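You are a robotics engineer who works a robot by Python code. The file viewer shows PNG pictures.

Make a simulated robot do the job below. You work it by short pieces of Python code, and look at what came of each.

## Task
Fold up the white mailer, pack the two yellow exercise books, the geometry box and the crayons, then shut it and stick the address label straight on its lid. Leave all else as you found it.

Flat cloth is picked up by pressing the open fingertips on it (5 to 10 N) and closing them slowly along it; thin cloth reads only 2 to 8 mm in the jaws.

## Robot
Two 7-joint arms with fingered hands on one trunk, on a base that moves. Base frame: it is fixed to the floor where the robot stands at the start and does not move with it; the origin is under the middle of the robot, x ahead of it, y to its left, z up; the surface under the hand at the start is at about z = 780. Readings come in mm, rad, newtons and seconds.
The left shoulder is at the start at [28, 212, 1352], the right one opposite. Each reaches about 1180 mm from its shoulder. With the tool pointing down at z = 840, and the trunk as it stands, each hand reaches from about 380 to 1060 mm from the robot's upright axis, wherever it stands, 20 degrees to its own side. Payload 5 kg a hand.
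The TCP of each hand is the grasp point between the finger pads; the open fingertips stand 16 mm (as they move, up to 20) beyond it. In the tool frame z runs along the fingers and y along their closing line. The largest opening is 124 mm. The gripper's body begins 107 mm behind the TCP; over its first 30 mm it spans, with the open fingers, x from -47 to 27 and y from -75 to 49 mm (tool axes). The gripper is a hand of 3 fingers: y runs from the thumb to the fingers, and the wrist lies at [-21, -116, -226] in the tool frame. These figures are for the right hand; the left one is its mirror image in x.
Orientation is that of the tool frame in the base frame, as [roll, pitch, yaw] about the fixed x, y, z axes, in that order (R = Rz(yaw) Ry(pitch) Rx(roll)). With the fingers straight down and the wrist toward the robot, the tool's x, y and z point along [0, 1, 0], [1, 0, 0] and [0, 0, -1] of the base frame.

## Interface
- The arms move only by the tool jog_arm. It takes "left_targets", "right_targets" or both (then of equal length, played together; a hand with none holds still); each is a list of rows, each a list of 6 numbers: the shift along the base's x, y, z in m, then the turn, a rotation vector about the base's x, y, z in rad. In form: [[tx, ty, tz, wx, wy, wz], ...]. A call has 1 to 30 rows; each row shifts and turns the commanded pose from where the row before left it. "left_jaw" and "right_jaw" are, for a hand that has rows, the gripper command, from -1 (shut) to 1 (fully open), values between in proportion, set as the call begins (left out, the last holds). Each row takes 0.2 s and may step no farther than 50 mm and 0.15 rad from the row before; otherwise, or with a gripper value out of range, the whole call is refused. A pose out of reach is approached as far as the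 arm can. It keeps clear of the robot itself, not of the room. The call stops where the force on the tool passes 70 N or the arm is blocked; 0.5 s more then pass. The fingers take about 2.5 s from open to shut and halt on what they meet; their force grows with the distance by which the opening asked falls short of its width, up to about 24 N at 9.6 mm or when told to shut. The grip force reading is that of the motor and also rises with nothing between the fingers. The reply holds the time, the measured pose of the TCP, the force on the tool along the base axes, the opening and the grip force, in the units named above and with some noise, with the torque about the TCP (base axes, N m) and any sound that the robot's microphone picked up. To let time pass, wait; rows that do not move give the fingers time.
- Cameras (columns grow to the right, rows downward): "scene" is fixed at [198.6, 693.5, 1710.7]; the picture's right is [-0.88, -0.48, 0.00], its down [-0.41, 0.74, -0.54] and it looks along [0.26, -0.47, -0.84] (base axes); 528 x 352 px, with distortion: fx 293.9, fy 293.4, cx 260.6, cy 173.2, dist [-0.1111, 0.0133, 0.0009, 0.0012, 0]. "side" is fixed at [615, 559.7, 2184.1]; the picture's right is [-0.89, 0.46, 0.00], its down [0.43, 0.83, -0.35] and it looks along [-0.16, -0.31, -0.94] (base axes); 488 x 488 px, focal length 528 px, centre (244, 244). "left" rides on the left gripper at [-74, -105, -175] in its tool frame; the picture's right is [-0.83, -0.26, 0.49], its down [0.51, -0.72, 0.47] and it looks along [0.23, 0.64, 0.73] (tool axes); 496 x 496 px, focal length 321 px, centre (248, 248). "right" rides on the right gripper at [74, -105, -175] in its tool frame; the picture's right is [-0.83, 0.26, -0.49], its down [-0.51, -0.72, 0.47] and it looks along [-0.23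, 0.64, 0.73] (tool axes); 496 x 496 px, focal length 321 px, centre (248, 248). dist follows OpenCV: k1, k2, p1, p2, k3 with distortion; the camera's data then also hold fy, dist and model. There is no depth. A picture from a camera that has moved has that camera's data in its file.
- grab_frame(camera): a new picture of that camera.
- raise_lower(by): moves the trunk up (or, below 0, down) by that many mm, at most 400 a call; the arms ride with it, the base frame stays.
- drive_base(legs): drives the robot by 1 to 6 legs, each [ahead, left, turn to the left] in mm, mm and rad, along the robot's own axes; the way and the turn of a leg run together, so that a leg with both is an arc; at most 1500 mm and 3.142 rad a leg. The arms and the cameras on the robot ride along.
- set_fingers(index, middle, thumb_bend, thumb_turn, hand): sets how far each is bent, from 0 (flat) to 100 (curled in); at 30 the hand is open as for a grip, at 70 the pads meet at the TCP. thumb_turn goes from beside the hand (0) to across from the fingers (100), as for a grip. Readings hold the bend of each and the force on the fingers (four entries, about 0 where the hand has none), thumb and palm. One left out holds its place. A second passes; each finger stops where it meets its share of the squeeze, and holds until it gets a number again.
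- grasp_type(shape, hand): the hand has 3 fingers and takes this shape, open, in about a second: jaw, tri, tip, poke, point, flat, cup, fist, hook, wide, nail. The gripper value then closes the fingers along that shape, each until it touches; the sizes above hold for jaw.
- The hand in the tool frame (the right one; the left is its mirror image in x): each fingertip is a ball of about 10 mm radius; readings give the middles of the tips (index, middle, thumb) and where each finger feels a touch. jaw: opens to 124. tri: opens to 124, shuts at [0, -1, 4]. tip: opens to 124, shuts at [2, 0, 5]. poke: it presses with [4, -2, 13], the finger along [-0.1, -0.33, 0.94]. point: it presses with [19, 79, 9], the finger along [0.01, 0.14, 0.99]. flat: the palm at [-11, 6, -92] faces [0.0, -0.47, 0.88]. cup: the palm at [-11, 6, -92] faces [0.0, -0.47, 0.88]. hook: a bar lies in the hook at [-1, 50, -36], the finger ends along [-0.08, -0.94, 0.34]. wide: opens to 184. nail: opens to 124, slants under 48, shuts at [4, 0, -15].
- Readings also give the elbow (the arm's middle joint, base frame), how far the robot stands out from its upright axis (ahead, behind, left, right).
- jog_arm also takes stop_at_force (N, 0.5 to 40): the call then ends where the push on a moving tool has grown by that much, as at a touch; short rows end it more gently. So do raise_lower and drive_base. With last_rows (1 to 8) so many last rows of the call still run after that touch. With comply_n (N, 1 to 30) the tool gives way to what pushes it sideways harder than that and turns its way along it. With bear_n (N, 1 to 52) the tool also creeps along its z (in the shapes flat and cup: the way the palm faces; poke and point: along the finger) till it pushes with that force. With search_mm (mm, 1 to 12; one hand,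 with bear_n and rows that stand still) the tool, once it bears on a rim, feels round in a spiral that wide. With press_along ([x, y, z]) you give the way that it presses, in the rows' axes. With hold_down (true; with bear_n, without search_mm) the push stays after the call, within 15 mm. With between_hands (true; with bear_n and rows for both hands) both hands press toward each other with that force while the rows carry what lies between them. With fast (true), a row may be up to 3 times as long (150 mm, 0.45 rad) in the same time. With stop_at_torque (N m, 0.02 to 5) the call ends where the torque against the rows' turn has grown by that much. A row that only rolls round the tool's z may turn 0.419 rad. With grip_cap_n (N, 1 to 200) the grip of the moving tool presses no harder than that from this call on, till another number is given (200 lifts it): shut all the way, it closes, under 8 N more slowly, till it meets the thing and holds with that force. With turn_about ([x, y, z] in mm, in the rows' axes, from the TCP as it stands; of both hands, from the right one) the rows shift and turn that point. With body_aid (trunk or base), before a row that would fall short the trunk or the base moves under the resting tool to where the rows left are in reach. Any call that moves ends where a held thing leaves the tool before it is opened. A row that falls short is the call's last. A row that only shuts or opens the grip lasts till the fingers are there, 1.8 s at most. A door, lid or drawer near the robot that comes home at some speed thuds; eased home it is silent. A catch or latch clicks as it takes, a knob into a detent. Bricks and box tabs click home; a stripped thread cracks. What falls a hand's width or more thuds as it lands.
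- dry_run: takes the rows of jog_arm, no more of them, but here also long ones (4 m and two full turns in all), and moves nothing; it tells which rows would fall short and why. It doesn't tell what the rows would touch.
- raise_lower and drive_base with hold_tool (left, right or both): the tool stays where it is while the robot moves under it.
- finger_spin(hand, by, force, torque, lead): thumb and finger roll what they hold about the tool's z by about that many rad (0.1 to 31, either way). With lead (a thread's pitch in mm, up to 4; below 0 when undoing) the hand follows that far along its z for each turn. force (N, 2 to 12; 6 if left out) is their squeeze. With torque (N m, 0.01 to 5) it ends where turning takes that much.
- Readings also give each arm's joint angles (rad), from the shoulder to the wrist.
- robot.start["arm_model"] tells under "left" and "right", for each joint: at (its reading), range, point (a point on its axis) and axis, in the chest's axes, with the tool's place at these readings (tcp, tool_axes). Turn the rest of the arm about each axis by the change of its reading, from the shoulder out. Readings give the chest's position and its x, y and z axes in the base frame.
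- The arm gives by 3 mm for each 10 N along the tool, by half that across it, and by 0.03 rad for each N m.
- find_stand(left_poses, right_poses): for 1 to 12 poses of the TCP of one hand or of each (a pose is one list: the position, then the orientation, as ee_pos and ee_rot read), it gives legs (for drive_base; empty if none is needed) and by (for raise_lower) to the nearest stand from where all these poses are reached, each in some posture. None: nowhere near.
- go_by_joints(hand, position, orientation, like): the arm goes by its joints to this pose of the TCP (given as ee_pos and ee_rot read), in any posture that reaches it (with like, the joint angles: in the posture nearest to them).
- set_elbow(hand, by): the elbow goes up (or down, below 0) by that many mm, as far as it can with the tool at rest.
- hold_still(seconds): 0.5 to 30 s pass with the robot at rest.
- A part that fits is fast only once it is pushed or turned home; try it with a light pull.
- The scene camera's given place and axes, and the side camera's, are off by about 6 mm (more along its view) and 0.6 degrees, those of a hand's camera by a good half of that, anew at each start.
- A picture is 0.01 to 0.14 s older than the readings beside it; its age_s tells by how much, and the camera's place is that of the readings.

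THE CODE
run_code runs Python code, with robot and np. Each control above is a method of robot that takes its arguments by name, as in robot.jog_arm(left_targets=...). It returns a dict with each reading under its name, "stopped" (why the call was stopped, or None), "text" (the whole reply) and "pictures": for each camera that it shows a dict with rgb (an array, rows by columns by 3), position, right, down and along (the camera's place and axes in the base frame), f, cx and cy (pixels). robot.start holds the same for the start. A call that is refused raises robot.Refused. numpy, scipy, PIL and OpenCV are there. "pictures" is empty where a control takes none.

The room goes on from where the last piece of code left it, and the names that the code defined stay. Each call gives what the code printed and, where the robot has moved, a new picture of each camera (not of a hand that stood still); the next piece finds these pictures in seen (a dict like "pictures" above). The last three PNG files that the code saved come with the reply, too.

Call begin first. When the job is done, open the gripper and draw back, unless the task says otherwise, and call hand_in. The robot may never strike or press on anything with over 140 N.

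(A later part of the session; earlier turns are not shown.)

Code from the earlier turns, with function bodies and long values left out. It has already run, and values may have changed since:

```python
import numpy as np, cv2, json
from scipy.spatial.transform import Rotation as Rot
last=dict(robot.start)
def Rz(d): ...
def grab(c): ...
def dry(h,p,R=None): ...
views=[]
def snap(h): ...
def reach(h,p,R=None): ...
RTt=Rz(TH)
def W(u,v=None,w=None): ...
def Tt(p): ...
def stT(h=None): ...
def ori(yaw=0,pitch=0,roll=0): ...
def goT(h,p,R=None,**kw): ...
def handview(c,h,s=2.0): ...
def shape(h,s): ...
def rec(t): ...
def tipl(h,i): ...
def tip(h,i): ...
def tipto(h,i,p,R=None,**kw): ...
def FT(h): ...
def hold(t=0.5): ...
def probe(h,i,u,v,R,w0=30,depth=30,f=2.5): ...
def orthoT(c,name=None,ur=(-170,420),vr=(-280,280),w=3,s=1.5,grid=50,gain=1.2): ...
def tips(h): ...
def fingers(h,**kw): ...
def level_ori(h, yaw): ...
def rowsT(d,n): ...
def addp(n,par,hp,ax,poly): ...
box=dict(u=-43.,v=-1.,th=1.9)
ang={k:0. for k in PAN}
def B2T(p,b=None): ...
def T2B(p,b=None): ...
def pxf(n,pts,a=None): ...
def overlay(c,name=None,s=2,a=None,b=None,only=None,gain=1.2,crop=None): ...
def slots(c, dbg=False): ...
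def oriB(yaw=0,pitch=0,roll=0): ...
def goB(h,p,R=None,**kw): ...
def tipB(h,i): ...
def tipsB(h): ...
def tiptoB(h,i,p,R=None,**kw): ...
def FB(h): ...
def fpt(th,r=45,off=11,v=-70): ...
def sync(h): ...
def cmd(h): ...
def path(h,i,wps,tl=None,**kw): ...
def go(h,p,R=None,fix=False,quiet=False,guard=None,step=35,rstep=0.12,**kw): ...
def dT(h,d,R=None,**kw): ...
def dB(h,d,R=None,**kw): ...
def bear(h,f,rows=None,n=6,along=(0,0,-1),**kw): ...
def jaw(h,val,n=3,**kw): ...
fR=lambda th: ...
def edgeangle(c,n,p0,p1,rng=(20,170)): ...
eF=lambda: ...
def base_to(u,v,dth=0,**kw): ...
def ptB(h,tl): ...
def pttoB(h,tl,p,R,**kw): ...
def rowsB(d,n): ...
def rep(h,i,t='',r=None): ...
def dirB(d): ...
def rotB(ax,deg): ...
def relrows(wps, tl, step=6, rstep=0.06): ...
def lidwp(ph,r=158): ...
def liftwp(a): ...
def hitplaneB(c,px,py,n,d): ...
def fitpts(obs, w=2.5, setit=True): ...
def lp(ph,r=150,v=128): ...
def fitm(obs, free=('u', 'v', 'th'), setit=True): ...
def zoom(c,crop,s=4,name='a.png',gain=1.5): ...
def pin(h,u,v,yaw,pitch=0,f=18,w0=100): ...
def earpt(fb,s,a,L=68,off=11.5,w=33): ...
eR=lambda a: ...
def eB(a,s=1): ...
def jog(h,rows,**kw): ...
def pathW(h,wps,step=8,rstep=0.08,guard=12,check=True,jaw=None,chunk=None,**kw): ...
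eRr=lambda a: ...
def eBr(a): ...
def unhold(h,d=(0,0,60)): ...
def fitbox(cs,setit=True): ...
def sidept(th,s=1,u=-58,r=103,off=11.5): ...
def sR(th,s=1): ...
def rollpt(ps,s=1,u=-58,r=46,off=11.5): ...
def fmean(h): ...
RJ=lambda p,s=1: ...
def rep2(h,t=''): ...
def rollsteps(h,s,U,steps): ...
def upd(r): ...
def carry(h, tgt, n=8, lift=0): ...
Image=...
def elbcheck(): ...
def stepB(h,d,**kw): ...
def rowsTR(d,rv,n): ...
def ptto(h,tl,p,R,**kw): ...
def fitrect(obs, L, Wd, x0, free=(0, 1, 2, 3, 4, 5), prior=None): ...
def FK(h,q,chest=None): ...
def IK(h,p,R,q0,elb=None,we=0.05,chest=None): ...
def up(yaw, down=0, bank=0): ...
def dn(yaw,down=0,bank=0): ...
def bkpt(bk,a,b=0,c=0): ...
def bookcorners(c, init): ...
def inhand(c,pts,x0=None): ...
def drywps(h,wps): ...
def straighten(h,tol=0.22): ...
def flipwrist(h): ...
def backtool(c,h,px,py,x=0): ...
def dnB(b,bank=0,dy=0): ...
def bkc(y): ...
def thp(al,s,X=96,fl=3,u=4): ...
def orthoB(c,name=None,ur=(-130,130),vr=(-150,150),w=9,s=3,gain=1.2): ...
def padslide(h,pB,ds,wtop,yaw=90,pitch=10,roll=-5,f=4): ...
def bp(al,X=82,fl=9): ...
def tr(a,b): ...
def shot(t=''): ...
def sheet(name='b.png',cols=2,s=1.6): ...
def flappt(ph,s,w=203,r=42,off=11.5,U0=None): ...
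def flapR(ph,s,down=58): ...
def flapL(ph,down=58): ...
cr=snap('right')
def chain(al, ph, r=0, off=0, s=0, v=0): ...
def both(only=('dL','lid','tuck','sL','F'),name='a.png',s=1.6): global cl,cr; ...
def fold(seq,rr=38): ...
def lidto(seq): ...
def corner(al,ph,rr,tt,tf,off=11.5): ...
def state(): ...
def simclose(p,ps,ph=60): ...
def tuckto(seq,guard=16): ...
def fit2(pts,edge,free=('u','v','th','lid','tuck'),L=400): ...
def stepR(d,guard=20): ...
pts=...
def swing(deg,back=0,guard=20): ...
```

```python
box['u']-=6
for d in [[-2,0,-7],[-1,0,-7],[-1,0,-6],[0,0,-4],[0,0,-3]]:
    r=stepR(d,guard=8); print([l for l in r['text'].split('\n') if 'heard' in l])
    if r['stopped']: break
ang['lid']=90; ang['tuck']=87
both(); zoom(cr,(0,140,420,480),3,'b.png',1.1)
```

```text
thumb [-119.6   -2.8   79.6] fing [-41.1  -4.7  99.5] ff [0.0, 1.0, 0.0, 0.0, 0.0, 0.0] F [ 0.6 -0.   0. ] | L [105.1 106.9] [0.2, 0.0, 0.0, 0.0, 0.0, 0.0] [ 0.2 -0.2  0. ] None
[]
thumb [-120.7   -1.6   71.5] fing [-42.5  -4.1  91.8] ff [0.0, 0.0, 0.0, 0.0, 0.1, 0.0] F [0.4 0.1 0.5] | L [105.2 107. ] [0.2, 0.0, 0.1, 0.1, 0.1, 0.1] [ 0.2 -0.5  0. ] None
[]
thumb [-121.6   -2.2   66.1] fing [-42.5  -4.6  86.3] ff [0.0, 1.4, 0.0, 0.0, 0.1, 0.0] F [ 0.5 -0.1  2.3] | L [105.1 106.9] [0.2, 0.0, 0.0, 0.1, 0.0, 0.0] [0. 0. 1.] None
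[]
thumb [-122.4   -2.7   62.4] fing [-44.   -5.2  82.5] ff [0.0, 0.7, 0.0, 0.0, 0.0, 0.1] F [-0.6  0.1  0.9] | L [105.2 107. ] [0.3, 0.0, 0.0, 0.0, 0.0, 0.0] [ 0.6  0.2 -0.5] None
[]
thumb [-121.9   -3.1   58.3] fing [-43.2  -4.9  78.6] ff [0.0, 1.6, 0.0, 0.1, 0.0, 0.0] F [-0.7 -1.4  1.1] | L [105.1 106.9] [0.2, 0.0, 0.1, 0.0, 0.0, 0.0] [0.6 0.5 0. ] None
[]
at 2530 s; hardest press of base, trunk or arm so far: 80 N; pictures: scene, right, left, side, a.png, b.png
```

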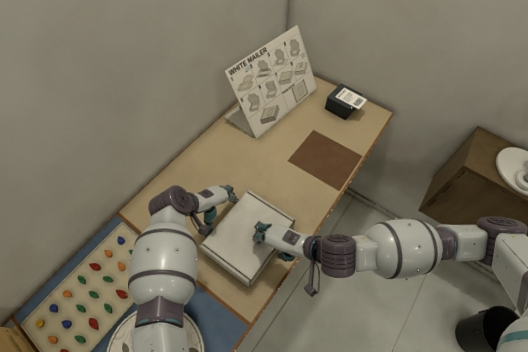

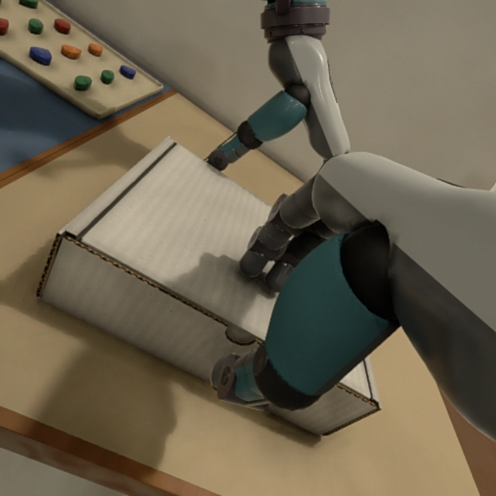

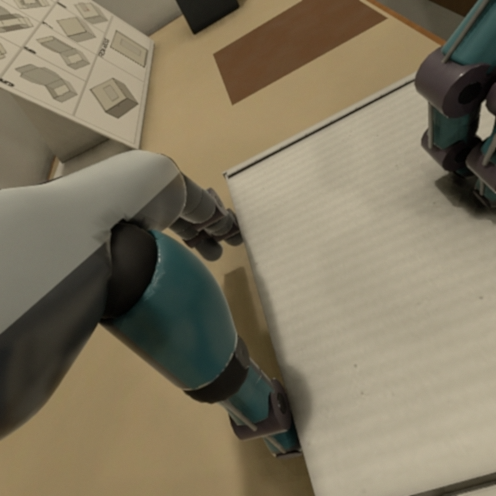

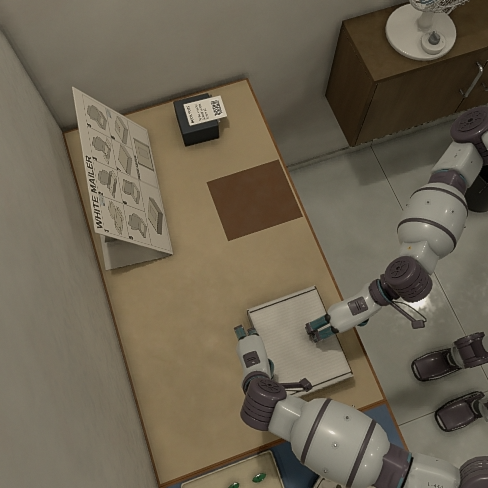

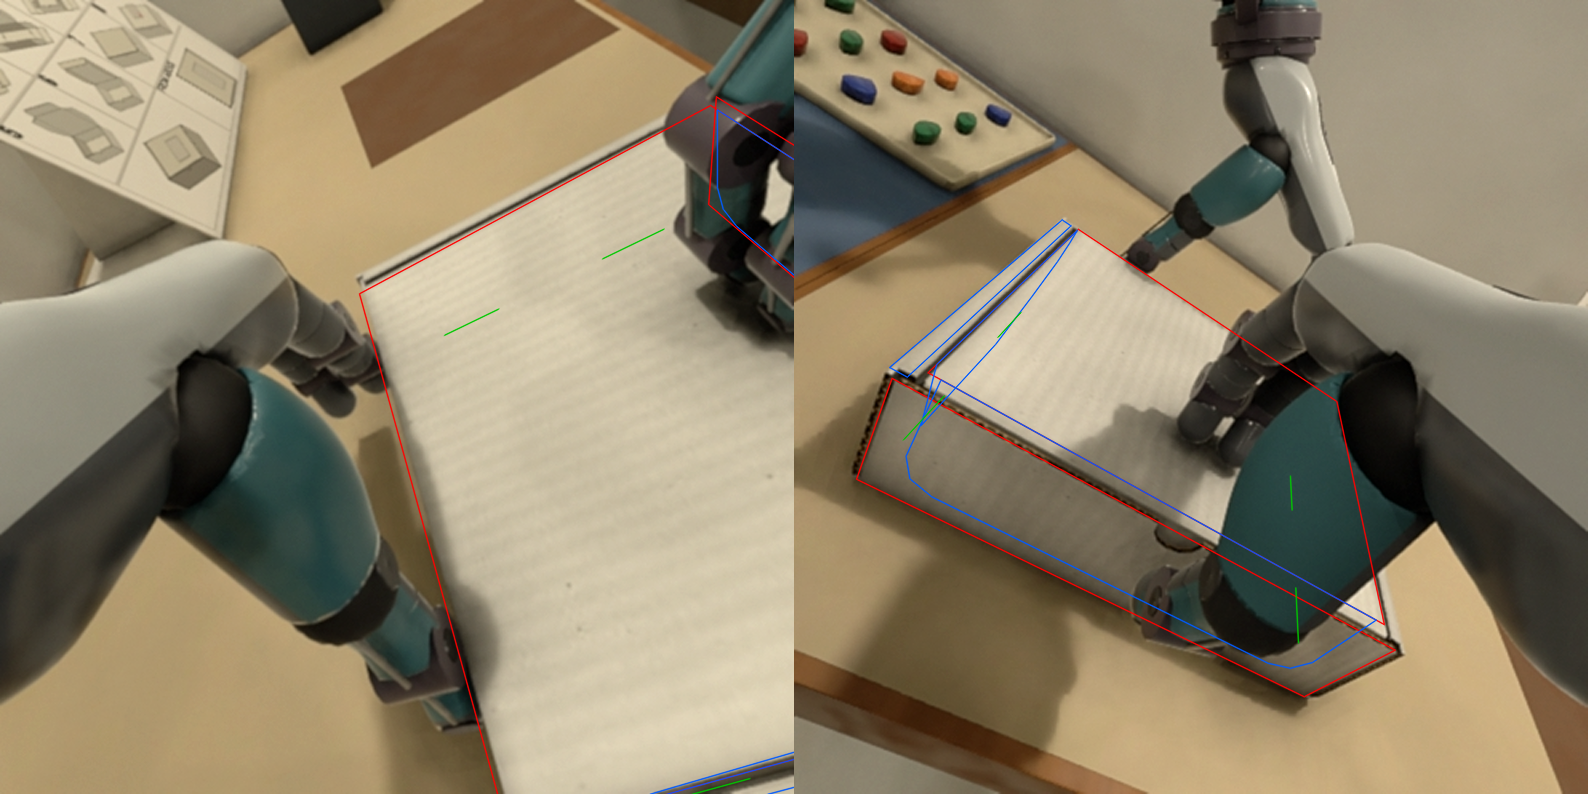

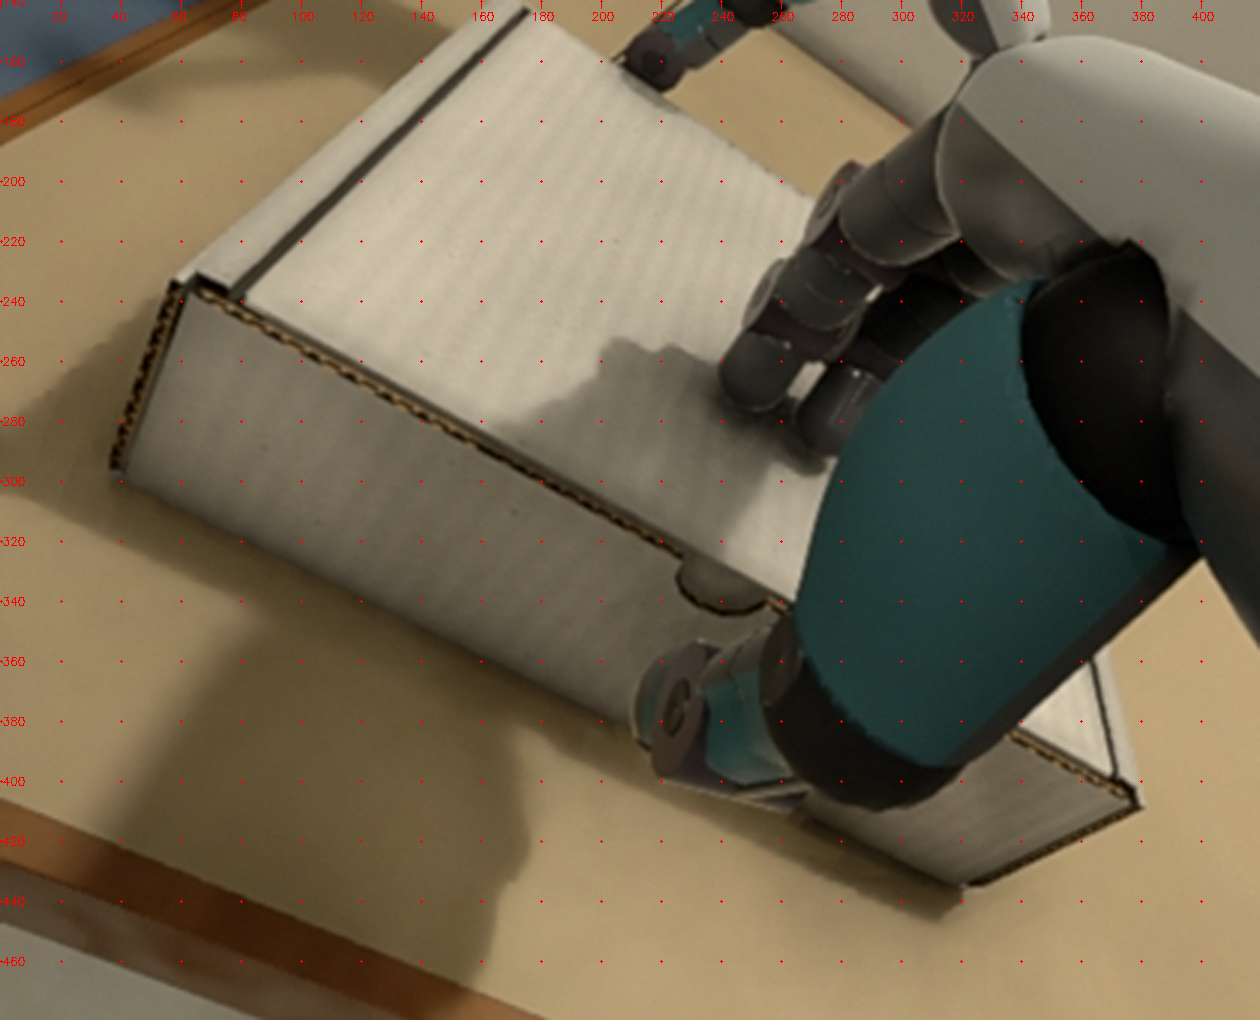

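```python
for d in [[0,0,-2]]*4:
    r=stepR(d,guard=8); print([l for l in r['text'].split('\n') if 'heard' in l])
    if r['stopped'] or FB('right')[2]>5: break
c0=grab('right')
hold(1)
r=dB('right',[0,0,25],guard=6); hold(3)
c1=grab('right'); hold(10); c2=grab('right')
Image.fromarray(np.vstack([zoom(c0,(30,200,400,440),2.5,None,1.1),zoom(c2,(30,220,400,480),2.5,None,1.1)])).save('b.png')
print(np.abs(c1['rgb'].astype(float)-c2['rgb']).mean())
```

```text
thumb [-120.2   -2.4   56.7] fing [-41.3  -4.9  76.8] ff [0.0, 2.7, 0.0, 0.1, 0.0, 0.0] F [-0.8 -0.1  3.1] | L [105.  106.8] [0.3, 0.0, 0.1, 0.0, 0.0, 0.0] [ 0.4 -0.2 -0.4] None
[]
thumb [-120.6   -2.2   54. ] fing [-41.7  -4.2  73.7] ff [0.0, 0.6, 0.0, 0.2, 0.0, 0.0] F [-0.2 -0.6  1.7] | L [105.2 107. ] [0.1, 0.0, 0.0, 0.0, 0.0, 0.0] [-0.1 -0.9 -0.4] None
[]
thumb [-120.5   -2.6   54.6] fing [-42.   -5.1  75. ] ff [0.1, 3.7, 0.0, 0.0, 0.0, 0.0] F [0.3 1.  3.1] | L [104.9 106.7] [0.4, 0.1, 0.1, 0.0, 0.1, 0.0] [ 0.2 -0.6 -0.1] None
[]
thumb [-120.1   -4.2   52.2] fing [-41.9  -6.   73. ] ff [0.0, 4.5, 0.0, 0.0, 0.0, 0.0] F [-1.1 -1.1  3.7] | L [105.7 106.6] [0.7, 0.1, 0.0, 0.0, 0.1, 0.0] [ 0.7 -1.   0.3] None
[]
right T [-72.8  46.9  88.7] z [ 0.27  0.   -0.96] y [0.96 0.01 0.27] F [-0.1 -0.6  0.1] w 60.7 ff [0.1, 0.0, 0.0, 0.0, 0.0, 0.0] elb [-584. -263.  251.] q [ 0.16  0.88 -0.37  2.26  0.08 -1.04  0.9 ] stop None
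4.859983361515782
at 2551 s; hardest press of base, trunk or arm so far: 80 N; pictures: scene, right, side, b.png
```

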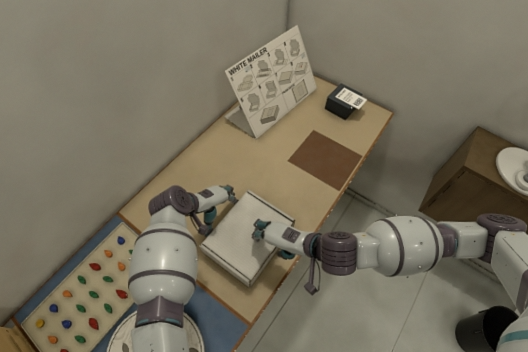

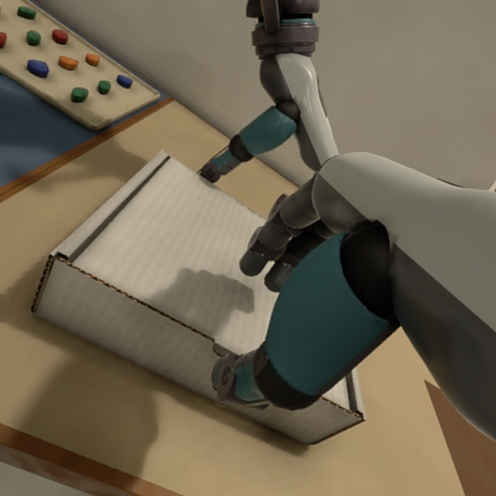

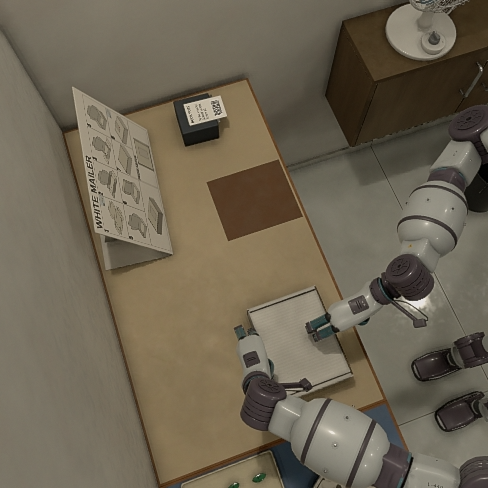

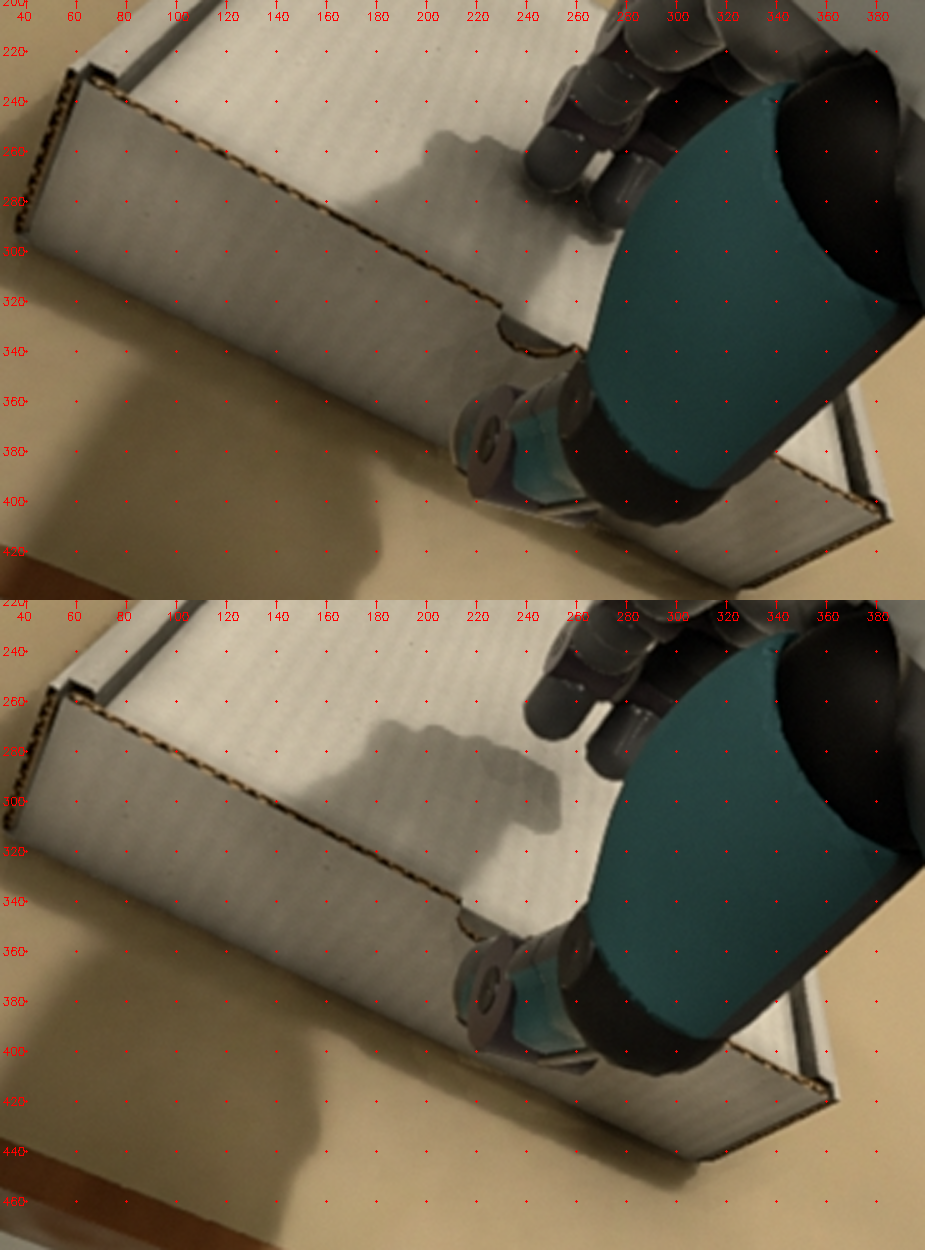

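```python
r=dB('left',[20,0,0],guard=4); r=dB('left',[0,0,130],guard=4)
r=goT('left',[60,330,260],ori(-50,10),guard=6); assert not r['stopped']
r=goT('right',[-80,20,230],ori(-10,25),guard=6); assert not r['stopped']
ang['lid']=92; ang['tuck']=88
cp=np.array(last['chest position'],float); ca=np.array(last['chest axes'],float).T; x,y,th=last['robot x, y, heading']
def chest_at(u,v,dz=0): return (cp+W(u,v,0)-np.array([x,y,780.])+np.array([0,0,dz]),ca)
def segdist(a,b,p):
    t=np.clip((p-a)@(b-a)/((b-a)@(b-a)),0,1); return np.linalg.norm(a+t*(b-a)-p)
for (bu,bv) in [(-450,200),(-450,130),(-520,130)]:
  for hd,dw in [(-45,30),(-35,25)]:
    for e in [(-420,-150,100),(-520,-250,170),(-560,-350,300)]:
        q,i=IK('right',W(-22,-682,74),dn(hd,dw,0),np.array([0.2,0.7,-0.5,1.2,0,0.4,0.5]),elb=np.array(e),chest=chest_at(bu,bv))
        print((bu,bv),(hd,dw),q.round(2),i['err'],i['rerr'],i['elbow'],i['wrist'],'cab',round(segdist(i['elbow'][:2],i['wrist'][:2],np.array([-450,-550.]))))
```

```text
left T [138.6  49.7  48.8] z [-0.1  -0.   -0.99] y [ 0.05 -1.   -0.  ] F [ 0.8 -0.2 -0.1] w 123.7 ff [0.1, 0.1, 0.0, 0.0, 0.1, 0.0] elb [-161.  427.  379.] q [ 1.41 -0.14 -1.39  0.6   1.74 -1.02 -0.99] stop None
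left T [141.8  51.  177.6] z [-0.1  -0.   -0.99] y [ 0.05 -1.   -0.  ] F [-0.3  0.2 -1.2] w 123.7 ff [0.1, 0.0, 0.1, 0.1, 0.0, 0.0] elb [-133.  478.  446.] q [ 1.57 -0.03 -1.45  0.85  1.81 -1.07 -0.78] stop None
left T [ 61.7 330.5 260.9] z [ 0.11 -0.14 -0.98] y [ 0.63 -0.76  0.18] F [ 0.5 -0.  -0.2] w 123.7 ff [0.1, 0.0, 0.0, 0.0, 0.0, 0.0] elb [-244.  841.  495.] q [ 1.63  0.79 -1.55  1.92  1.13 -0.72  0.37] stop None
right T [-82.1  16.6 229. ] z [ 0.41 -0.07 -0.91] y [ 0.9  -0.16  0.42] F [-0.1 -0.5 -0.6] w 60.7 ff [0.0, 0.0, 0.0, 0.0, 0.0, 0.0] elb [-580. -273.  264.] q [ 0.15  0.91 -0.22  2.49  0.   -1.29  1.01] stop None
(-450, 200) (-45, 30) [ 0.18  0.19  1.07  1.48 -1.12  0.28  1.3 ] 0.1 0.0 [-431. -131.  102.] [-216. -518.   86.] cab 220
(-450, 200) (-45, 30) [-0.14  0.44  0.7   1.48  1.08  0.26 -0.5 ] 0.1 0.0 [-548. -235.  164.] [-216. -518.   87.] cab 176
(-450, 200) (-45, 30) [-0.4   0.81  0.35  1.48  1.71  0.71 -0.67] 0.0 0.0 [-580. -366.  290.] [-216. -518.   86.] cab 120
(-450, 200) (-35, 25) [ 0.21  0.23  1.15  1.36 -1.02  0.58  1.2 ] 0.0 0.0 [-419. -150.  108.] [-242. -554.   64.] cab 189
(-450, 200) (-35, 25) [-0.11  0.45  0.76  1.36  0.17  0.4   0.41] 0.1 0.0 [-538. -241.  164.] [-242. -554.   64.] cab 148
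(-450, 200) (-35, 25) [-0.38  0.81  0.35  1.36  1.28  0.72 -0.24] 0.0 0.0 [-575. -367.  288.] [-242. -554.   64.] cab 98
(-450, 130) (-45, 30) [ 0.18  0.04  1.08  1.64 -1.3   0.27  1.41] 0.1 0.0 [-432. -131.   90.] [-216. -518.   86.] cab 220
(-450, 130) (-45, 30) [-0.13  0.29  0.72  1.64  1.17  0.22 -0.72] 0.1 0.0 [-559. -242.  138.] [-216. -518.   86.] cab 172
(-450, 130) (-45, 30) [-0.4   0.68  0.38  1.64  1.73  0.71 -0.85] 0.0 0.0 [-606. -395.  258.] [-216. -518.   86.] cab 101
(-450, 130) (-35, 25) [ 0.21  0.08  1.16  1.54 -1.13  0.57  1.27] 0.0 0.0 [-421. -150.   92.] [-242. -554.   64.] cab 189
(-450, 130) (-35, 25) [-0.11  0.29  0.79  1.54  0.04  0.33  0.43] 0.1 0.0 [-551. -245.  137.] [-242. -554.   64.] cab 144
(-450, 130) (-35, 25) [-0.4   0.68  0.4   1.54  1.29  0.66 -0.4 ] 0.0 0.0 [-607. -394.  258.] [-242. -554.   64.] cab 80
(-520, 130) (-45, 30) [ 0.33  0.04  1.08  1.56 -1.42  0.29  1.39] 0.1 0.0 [-431. -131.   93.] [-216. -518.   86.] cab 220
(-520, 130) (-45, 30) [ 0.02  0.3   0.69  1.56  1.21  0.19 -0.85] 0.1 0.0 [-561. -242.  121.] [-216. -518.   86.] cab 171
(-520, 130) (-45, 30) [-0.24  0.74  0.27  1.56  1.8   0.72 -0.92] 0.1 0.0 [-616. -411.  244.] [-216. -518.   86.] cab 91
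(-520, 130) (-35, 25) [ 0.36  0.08  1.17  1.47 -1.27  0.58  1.26] 0.0 0.0 [-420. -150.   96.] [-242. -554.   64.] cab 189
(-520, 130) (-35, 25) [ 0.04  0.3   0.77  1.47 -0.13  0.3   0.5 ] 0.1 0.0 [-554. -245.  121.] [-242. -554.   64.] cab 144
(-520, 130) (-35, 25) [-0.25  0.73  0.3   1.46  1.37  0.65 -0.49] 0.1 0.0 [-620. -410.  244.] [-242. -554.   64.] cab 70
at 2581 s; hardest press of base, trunk or arm so far: 80 N; pictures: scene, right, left, side
```

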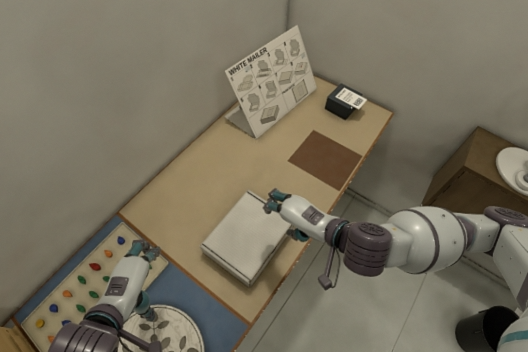

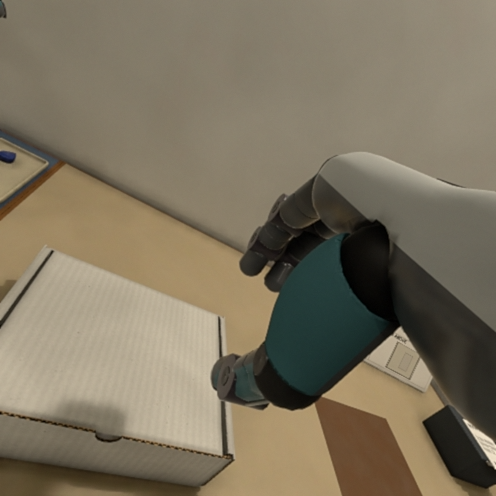

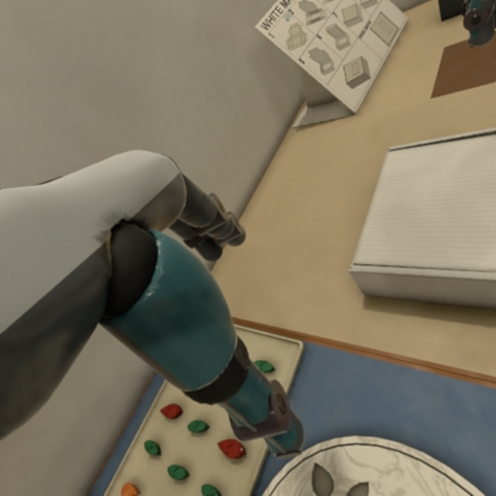

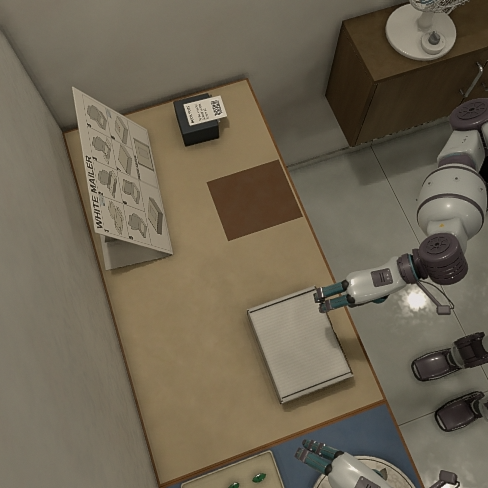

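```python
r=goT('right',[-110,-220,240],dn(-35,52,0),guard=6); assert not r['stopped']
r=goT('left',[-40,380,300],ori(-40,10),guard=6); assert not r['stopped']
r=base_to(-450,220); assert not r['stopped']
stT('left'); stT('right'); elbcheck()
```

```text
right T [-111.1 -224.2  237.7] z [ 0.5  -0.35 -0.79] y [ 0.65 -0.45  0.61] F [ 0.7 -0.2  0.3] w 60.7 ff [0.1, 0.1, 0.0, 0.0, 0.0, 0.0] elb [-717. -274.  293.] q [-0.32  0.87  0.32  2.38 -0.27 -1.13  1.24] stop None
left T [-40.2 380.7 300.8] z [ 0.13 -0.11 -0.98] y [ 0.75 -0.64  0.17] F [-0.5  0.3 -0.3] w 123.7 ff [0.1, 0.1, 0.1, 0.1, 0.0, 0.0] elb [-309.  904.  508.] q [ 1.61  0.98 -1.48  2.26  0.91 -0.91  0.74] stop None
base [-453.7  219.5    0. ] 0.6 None [671.0, 260.0, 668.0, 678.0]
left T [131.5 287.4 300.3] z [ 0.13 -0.11 -0.99] y [ 0.75 -0.64  0.17] F [0.1 0.9 0.3] w 123.7 ff [0.1, 0.0, 0.0, 0.0, 0.1, 0.0] elb [-139.  811.  506.] q [ 1.61  0.98 -1.48  2.26  0.91 -0.91  0.74] stop None
right T [  58.7 -316.2  238.8] z [ 0.5  -0.35 -0.79] y [ 0.65 -0.45  0.61] F [0.6 0.5 0.4] w 60.7 ff [0.0, 0.0, 0.0, 0.0, 0.0, 0.0] elb [-549. -365.  295.] q [-0.32  0.87  0.31  2.37 -0.28 -1.13  1.24] stop None
at 2605 s; hardest press of base, trunk or arm so far: 80 N; pictures: scene, right, left, side
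```

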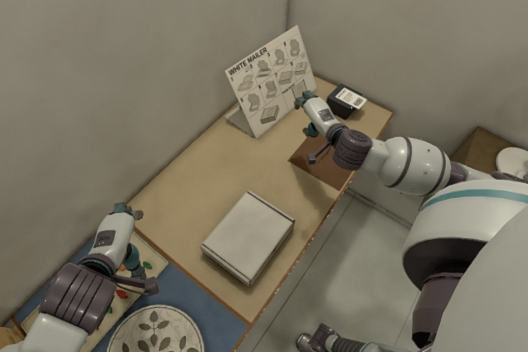

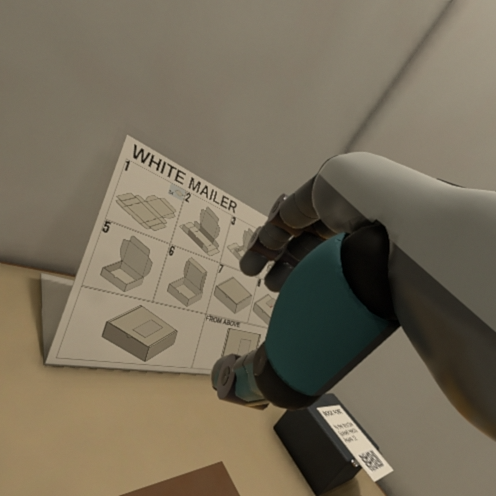

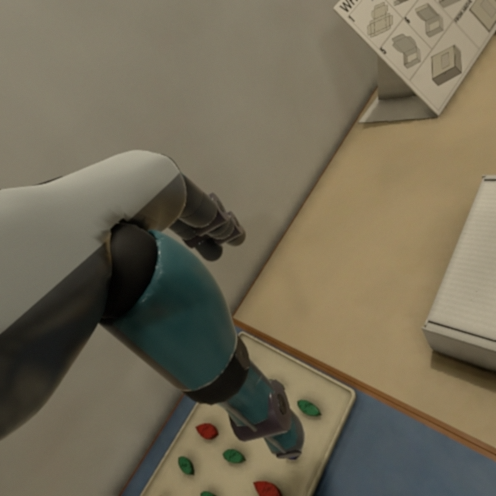

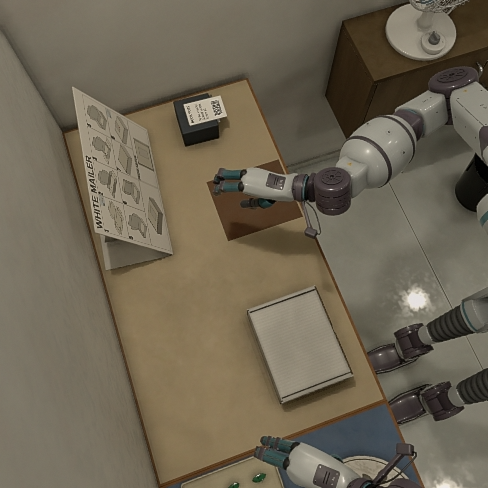

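```python
r=goT('right',[90,-600,185],dn(-45,48,0),guard=5); assert not r['stopped']
c=snap('right'); zoom(c,(0,130,280,400),4,'a.png',1.3)
```

```text
right T [  89.4 -599.9  184.1] z [ 0.47 -0.48 -0.74] y [ 0.53 -0.52  0.67] F [-0.4  0.1  0.4] w 60.7 ff [0.0, 0.1, 0.1, 0.0, 0.0, 0.1] elb [-528. -374.  298.] q [-0.26  0.89  0.47  1.79 -0.31 -0.71  1.35] stop None
at 2619 s; hardest press of base, trunk or arm so far: 80 N; pictures: scene, right, side, a.png
```

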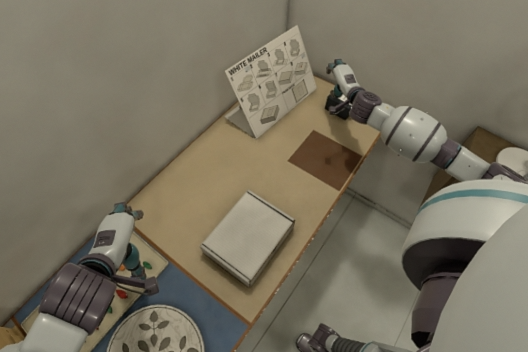

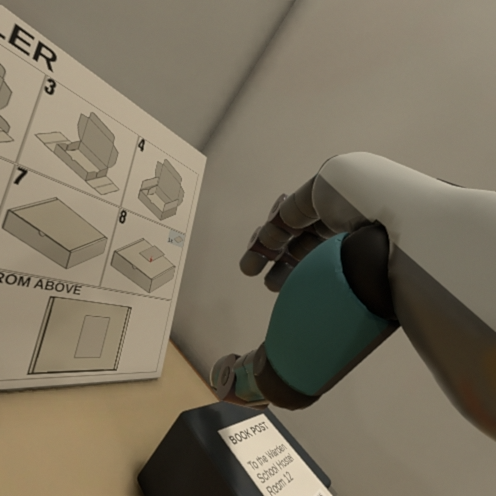

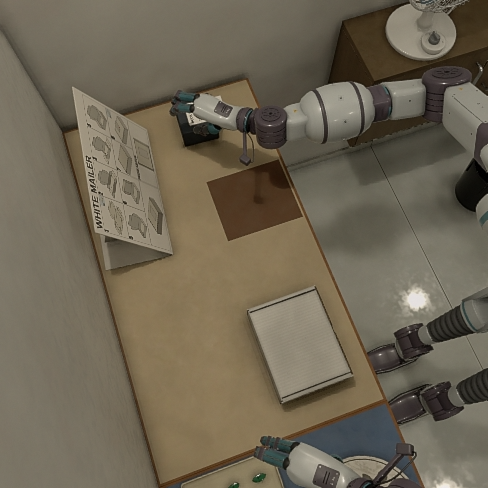

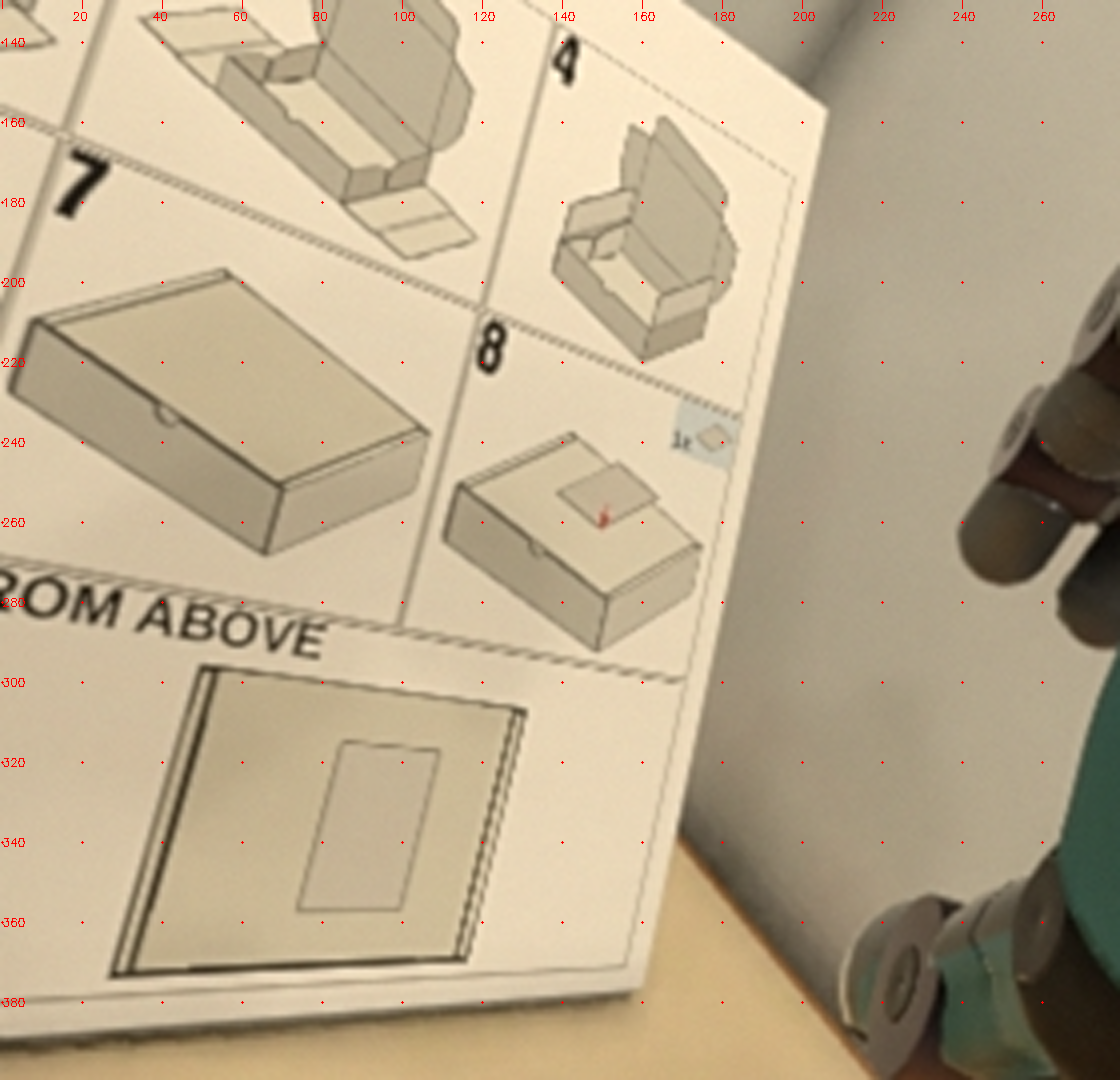

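```python
Hh=cv2.getPerspectiveTransform(np.float32([[49.5,296],[131,307.3],[116,369.3],[27,373.3]]),np.float32([[96,123.5],[96,-123.5],[-96,-123.5],[-96,123.5]]))
print(cv2.perspectiveTransform(np.float32([[[85,314.7],[109.5,317],[99.5,357],[73.7,357.3]]]),Hh).round(1))
r=goT('right',[-70,-640,170],dn(-45,42,0),guard=5); assert not r['stopped']
c=snap('right'); orthoT(c,'a.png',(-80,130),(-780,-590),73.5,4)
```

```text
[[[ 58.3  18.5]
  [ 59.  -57.7]
  [-58.4 -58.1]
  [-58.6  18.2]]]
right T [ -71.5 -638.3  169. ] z [ 0.52 -0.53 -0.67] y [ 0.48 -0.47  0.74] F [ 0.2 -0.5  0.2] w 60.7 ff [0.0, 0.0, 0.0, 0.1, 0.0, 0.1] elb [-654. -282.  268.] q [-0.49  0.6   0.77  1.85 -0.52 -0.39  1.41] stop None
at 2628 s; hardest press of base, trunk or arm so far: 80 N; pictures: scene, right, side, a.png
```

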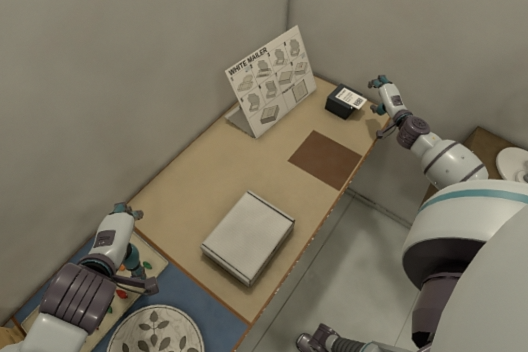

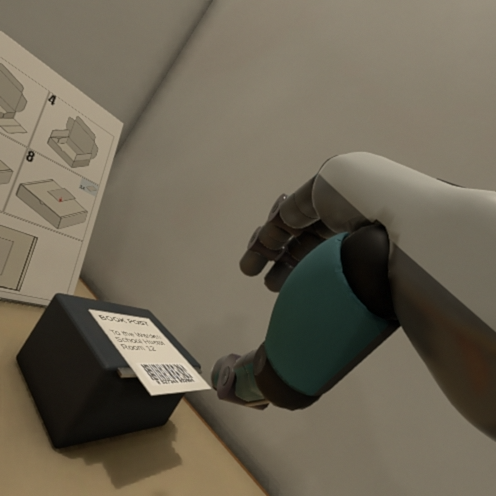

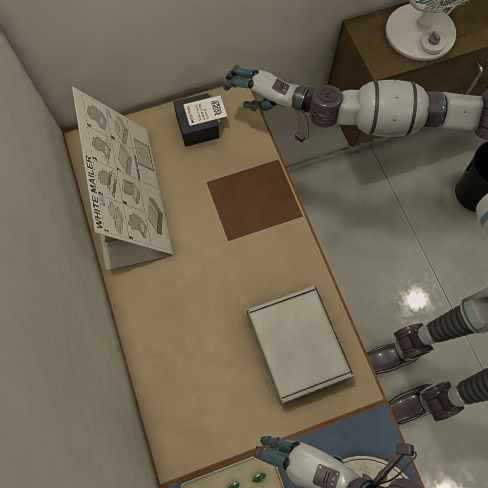

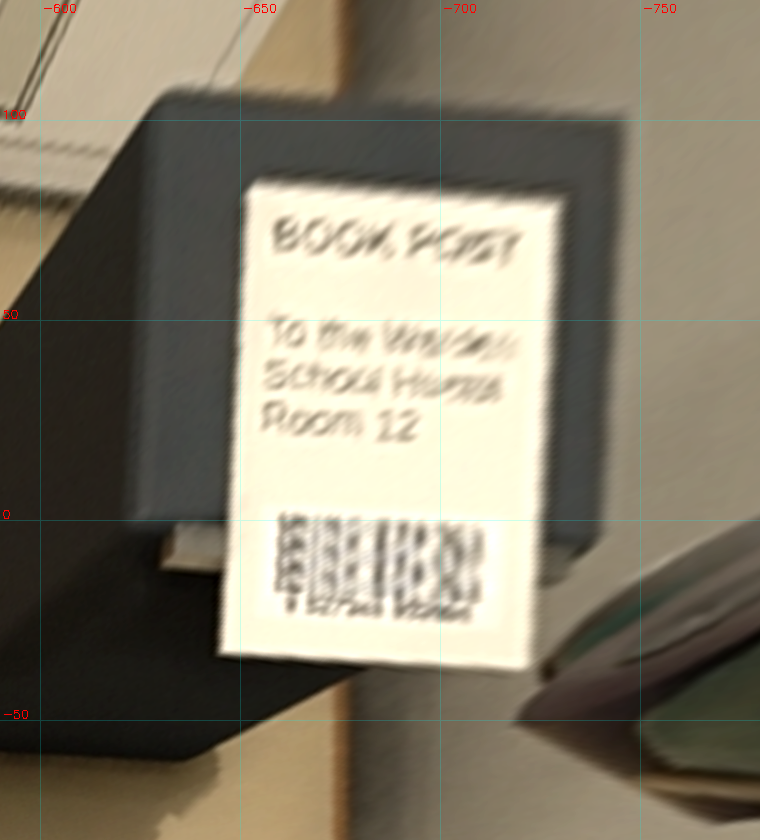

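```python
r=jaw('right',-0.5,n=5); hold(0.5)
Rl=dn(-43,25,0); hvec=np.array([np.cos(np.radians(-43)),np.sin(np.radians(-43)),0])
G=np.array([-22,-683,75.])
print(drywps('right',[(W(G-50*hvec+[0,0,50]),Rl),(W(G-50*hvec),Rl),(W(G),Rl)]))
r=goT('right',G-55*hvec+[0,0,55],dn(-43,30,0),guard=4); assert not r['stopped']
r=goT('right',G-50*hvec,Rl,guard=3,fix=True); assert not r['stopped']
c=snap('right'); zoom(c,(60,200,320,460),4,'a.png',1.5)
print([tip('right',i).round(1) for i in range(3)])
```

```text
3
every row is in reach
right fingertips at the last pose, as now bent (base frame): [[284.0, -309.0, 875.0], [266.0, -324.0, 875.0], [263.0, -297.0, 829.0]]
right T [ -64.1 -645.7  129. ] z [ 0.63 -0.59 -0.5 ] y [ 0.37 -0.34  0.87] F [ 0.9 -0.4 -0.7] w 29.7 ff [0.0, 0.0, 0.1, 0.0, 0.0, 0.0] elb [-546. -149.  129.] q [-0.08  0.27  0.94  1.67 -0.91  0.09  1.34] stop None
right T [ -58.5 -649.6   74.4] z [ 0.66 -0.62 -0.42] y [ 0.31 -0.29  0.91] F [-0.6  0.  -0.5] w 29.7 ff [0.1, 0.0, 0.0, 0.0, 0.0, 0.0] elb [-441.  -92.   98.] q [ 0.17  0.14  1.14  1.48 -0.94  0.43  1.11] stop None
[array([ -41.2, -652.7,   94.9]), array([ -57.7, -671. ,   94.2]), array([ -63.9, -645. ,   49.1])]
at 2638 s; hardest press of base, trunk or arm so far: 80 N; pictures: scene, right, side, a.png
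```

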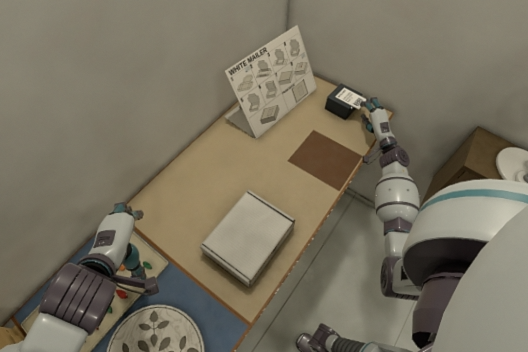

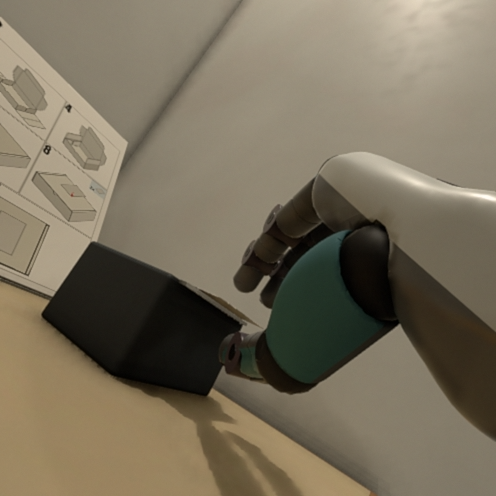

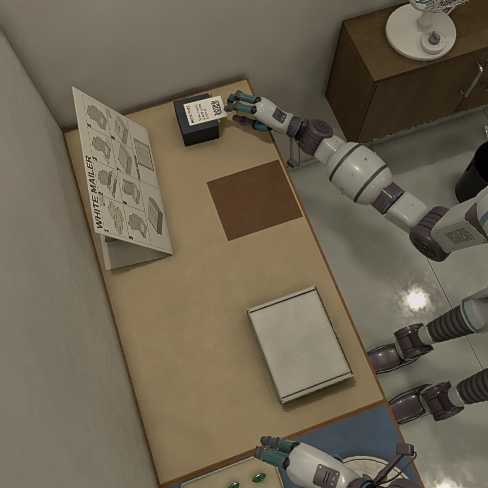

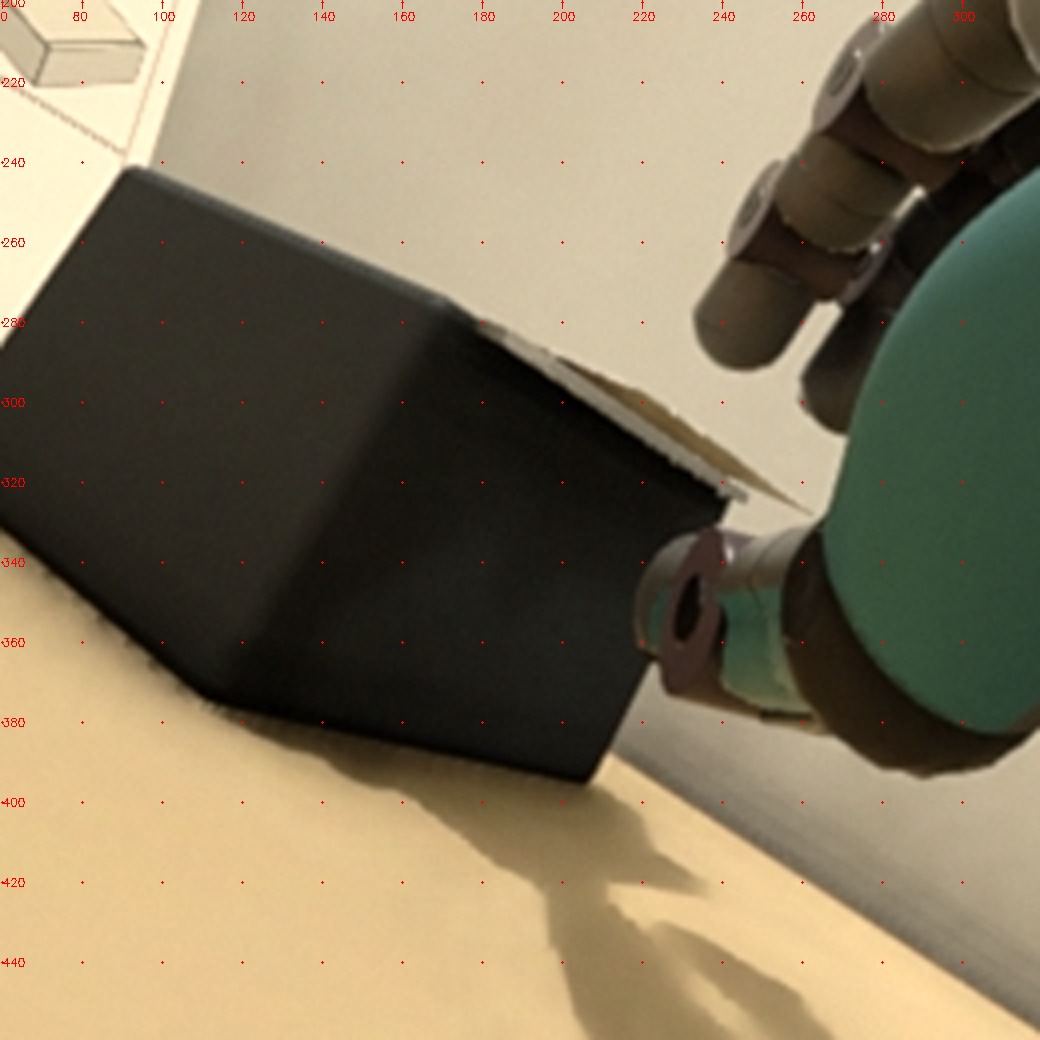

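```python
c0=views[-2]
zoom(c0,(80,300,240,420),6,'b.png',1.2)
zoom(c,(160,260,280,340),8,'a.png',2.0)
```

```text
at 2638 s; hardest press of base, trunk or arm so far: 80 N; pictures: b.png, a.png
```

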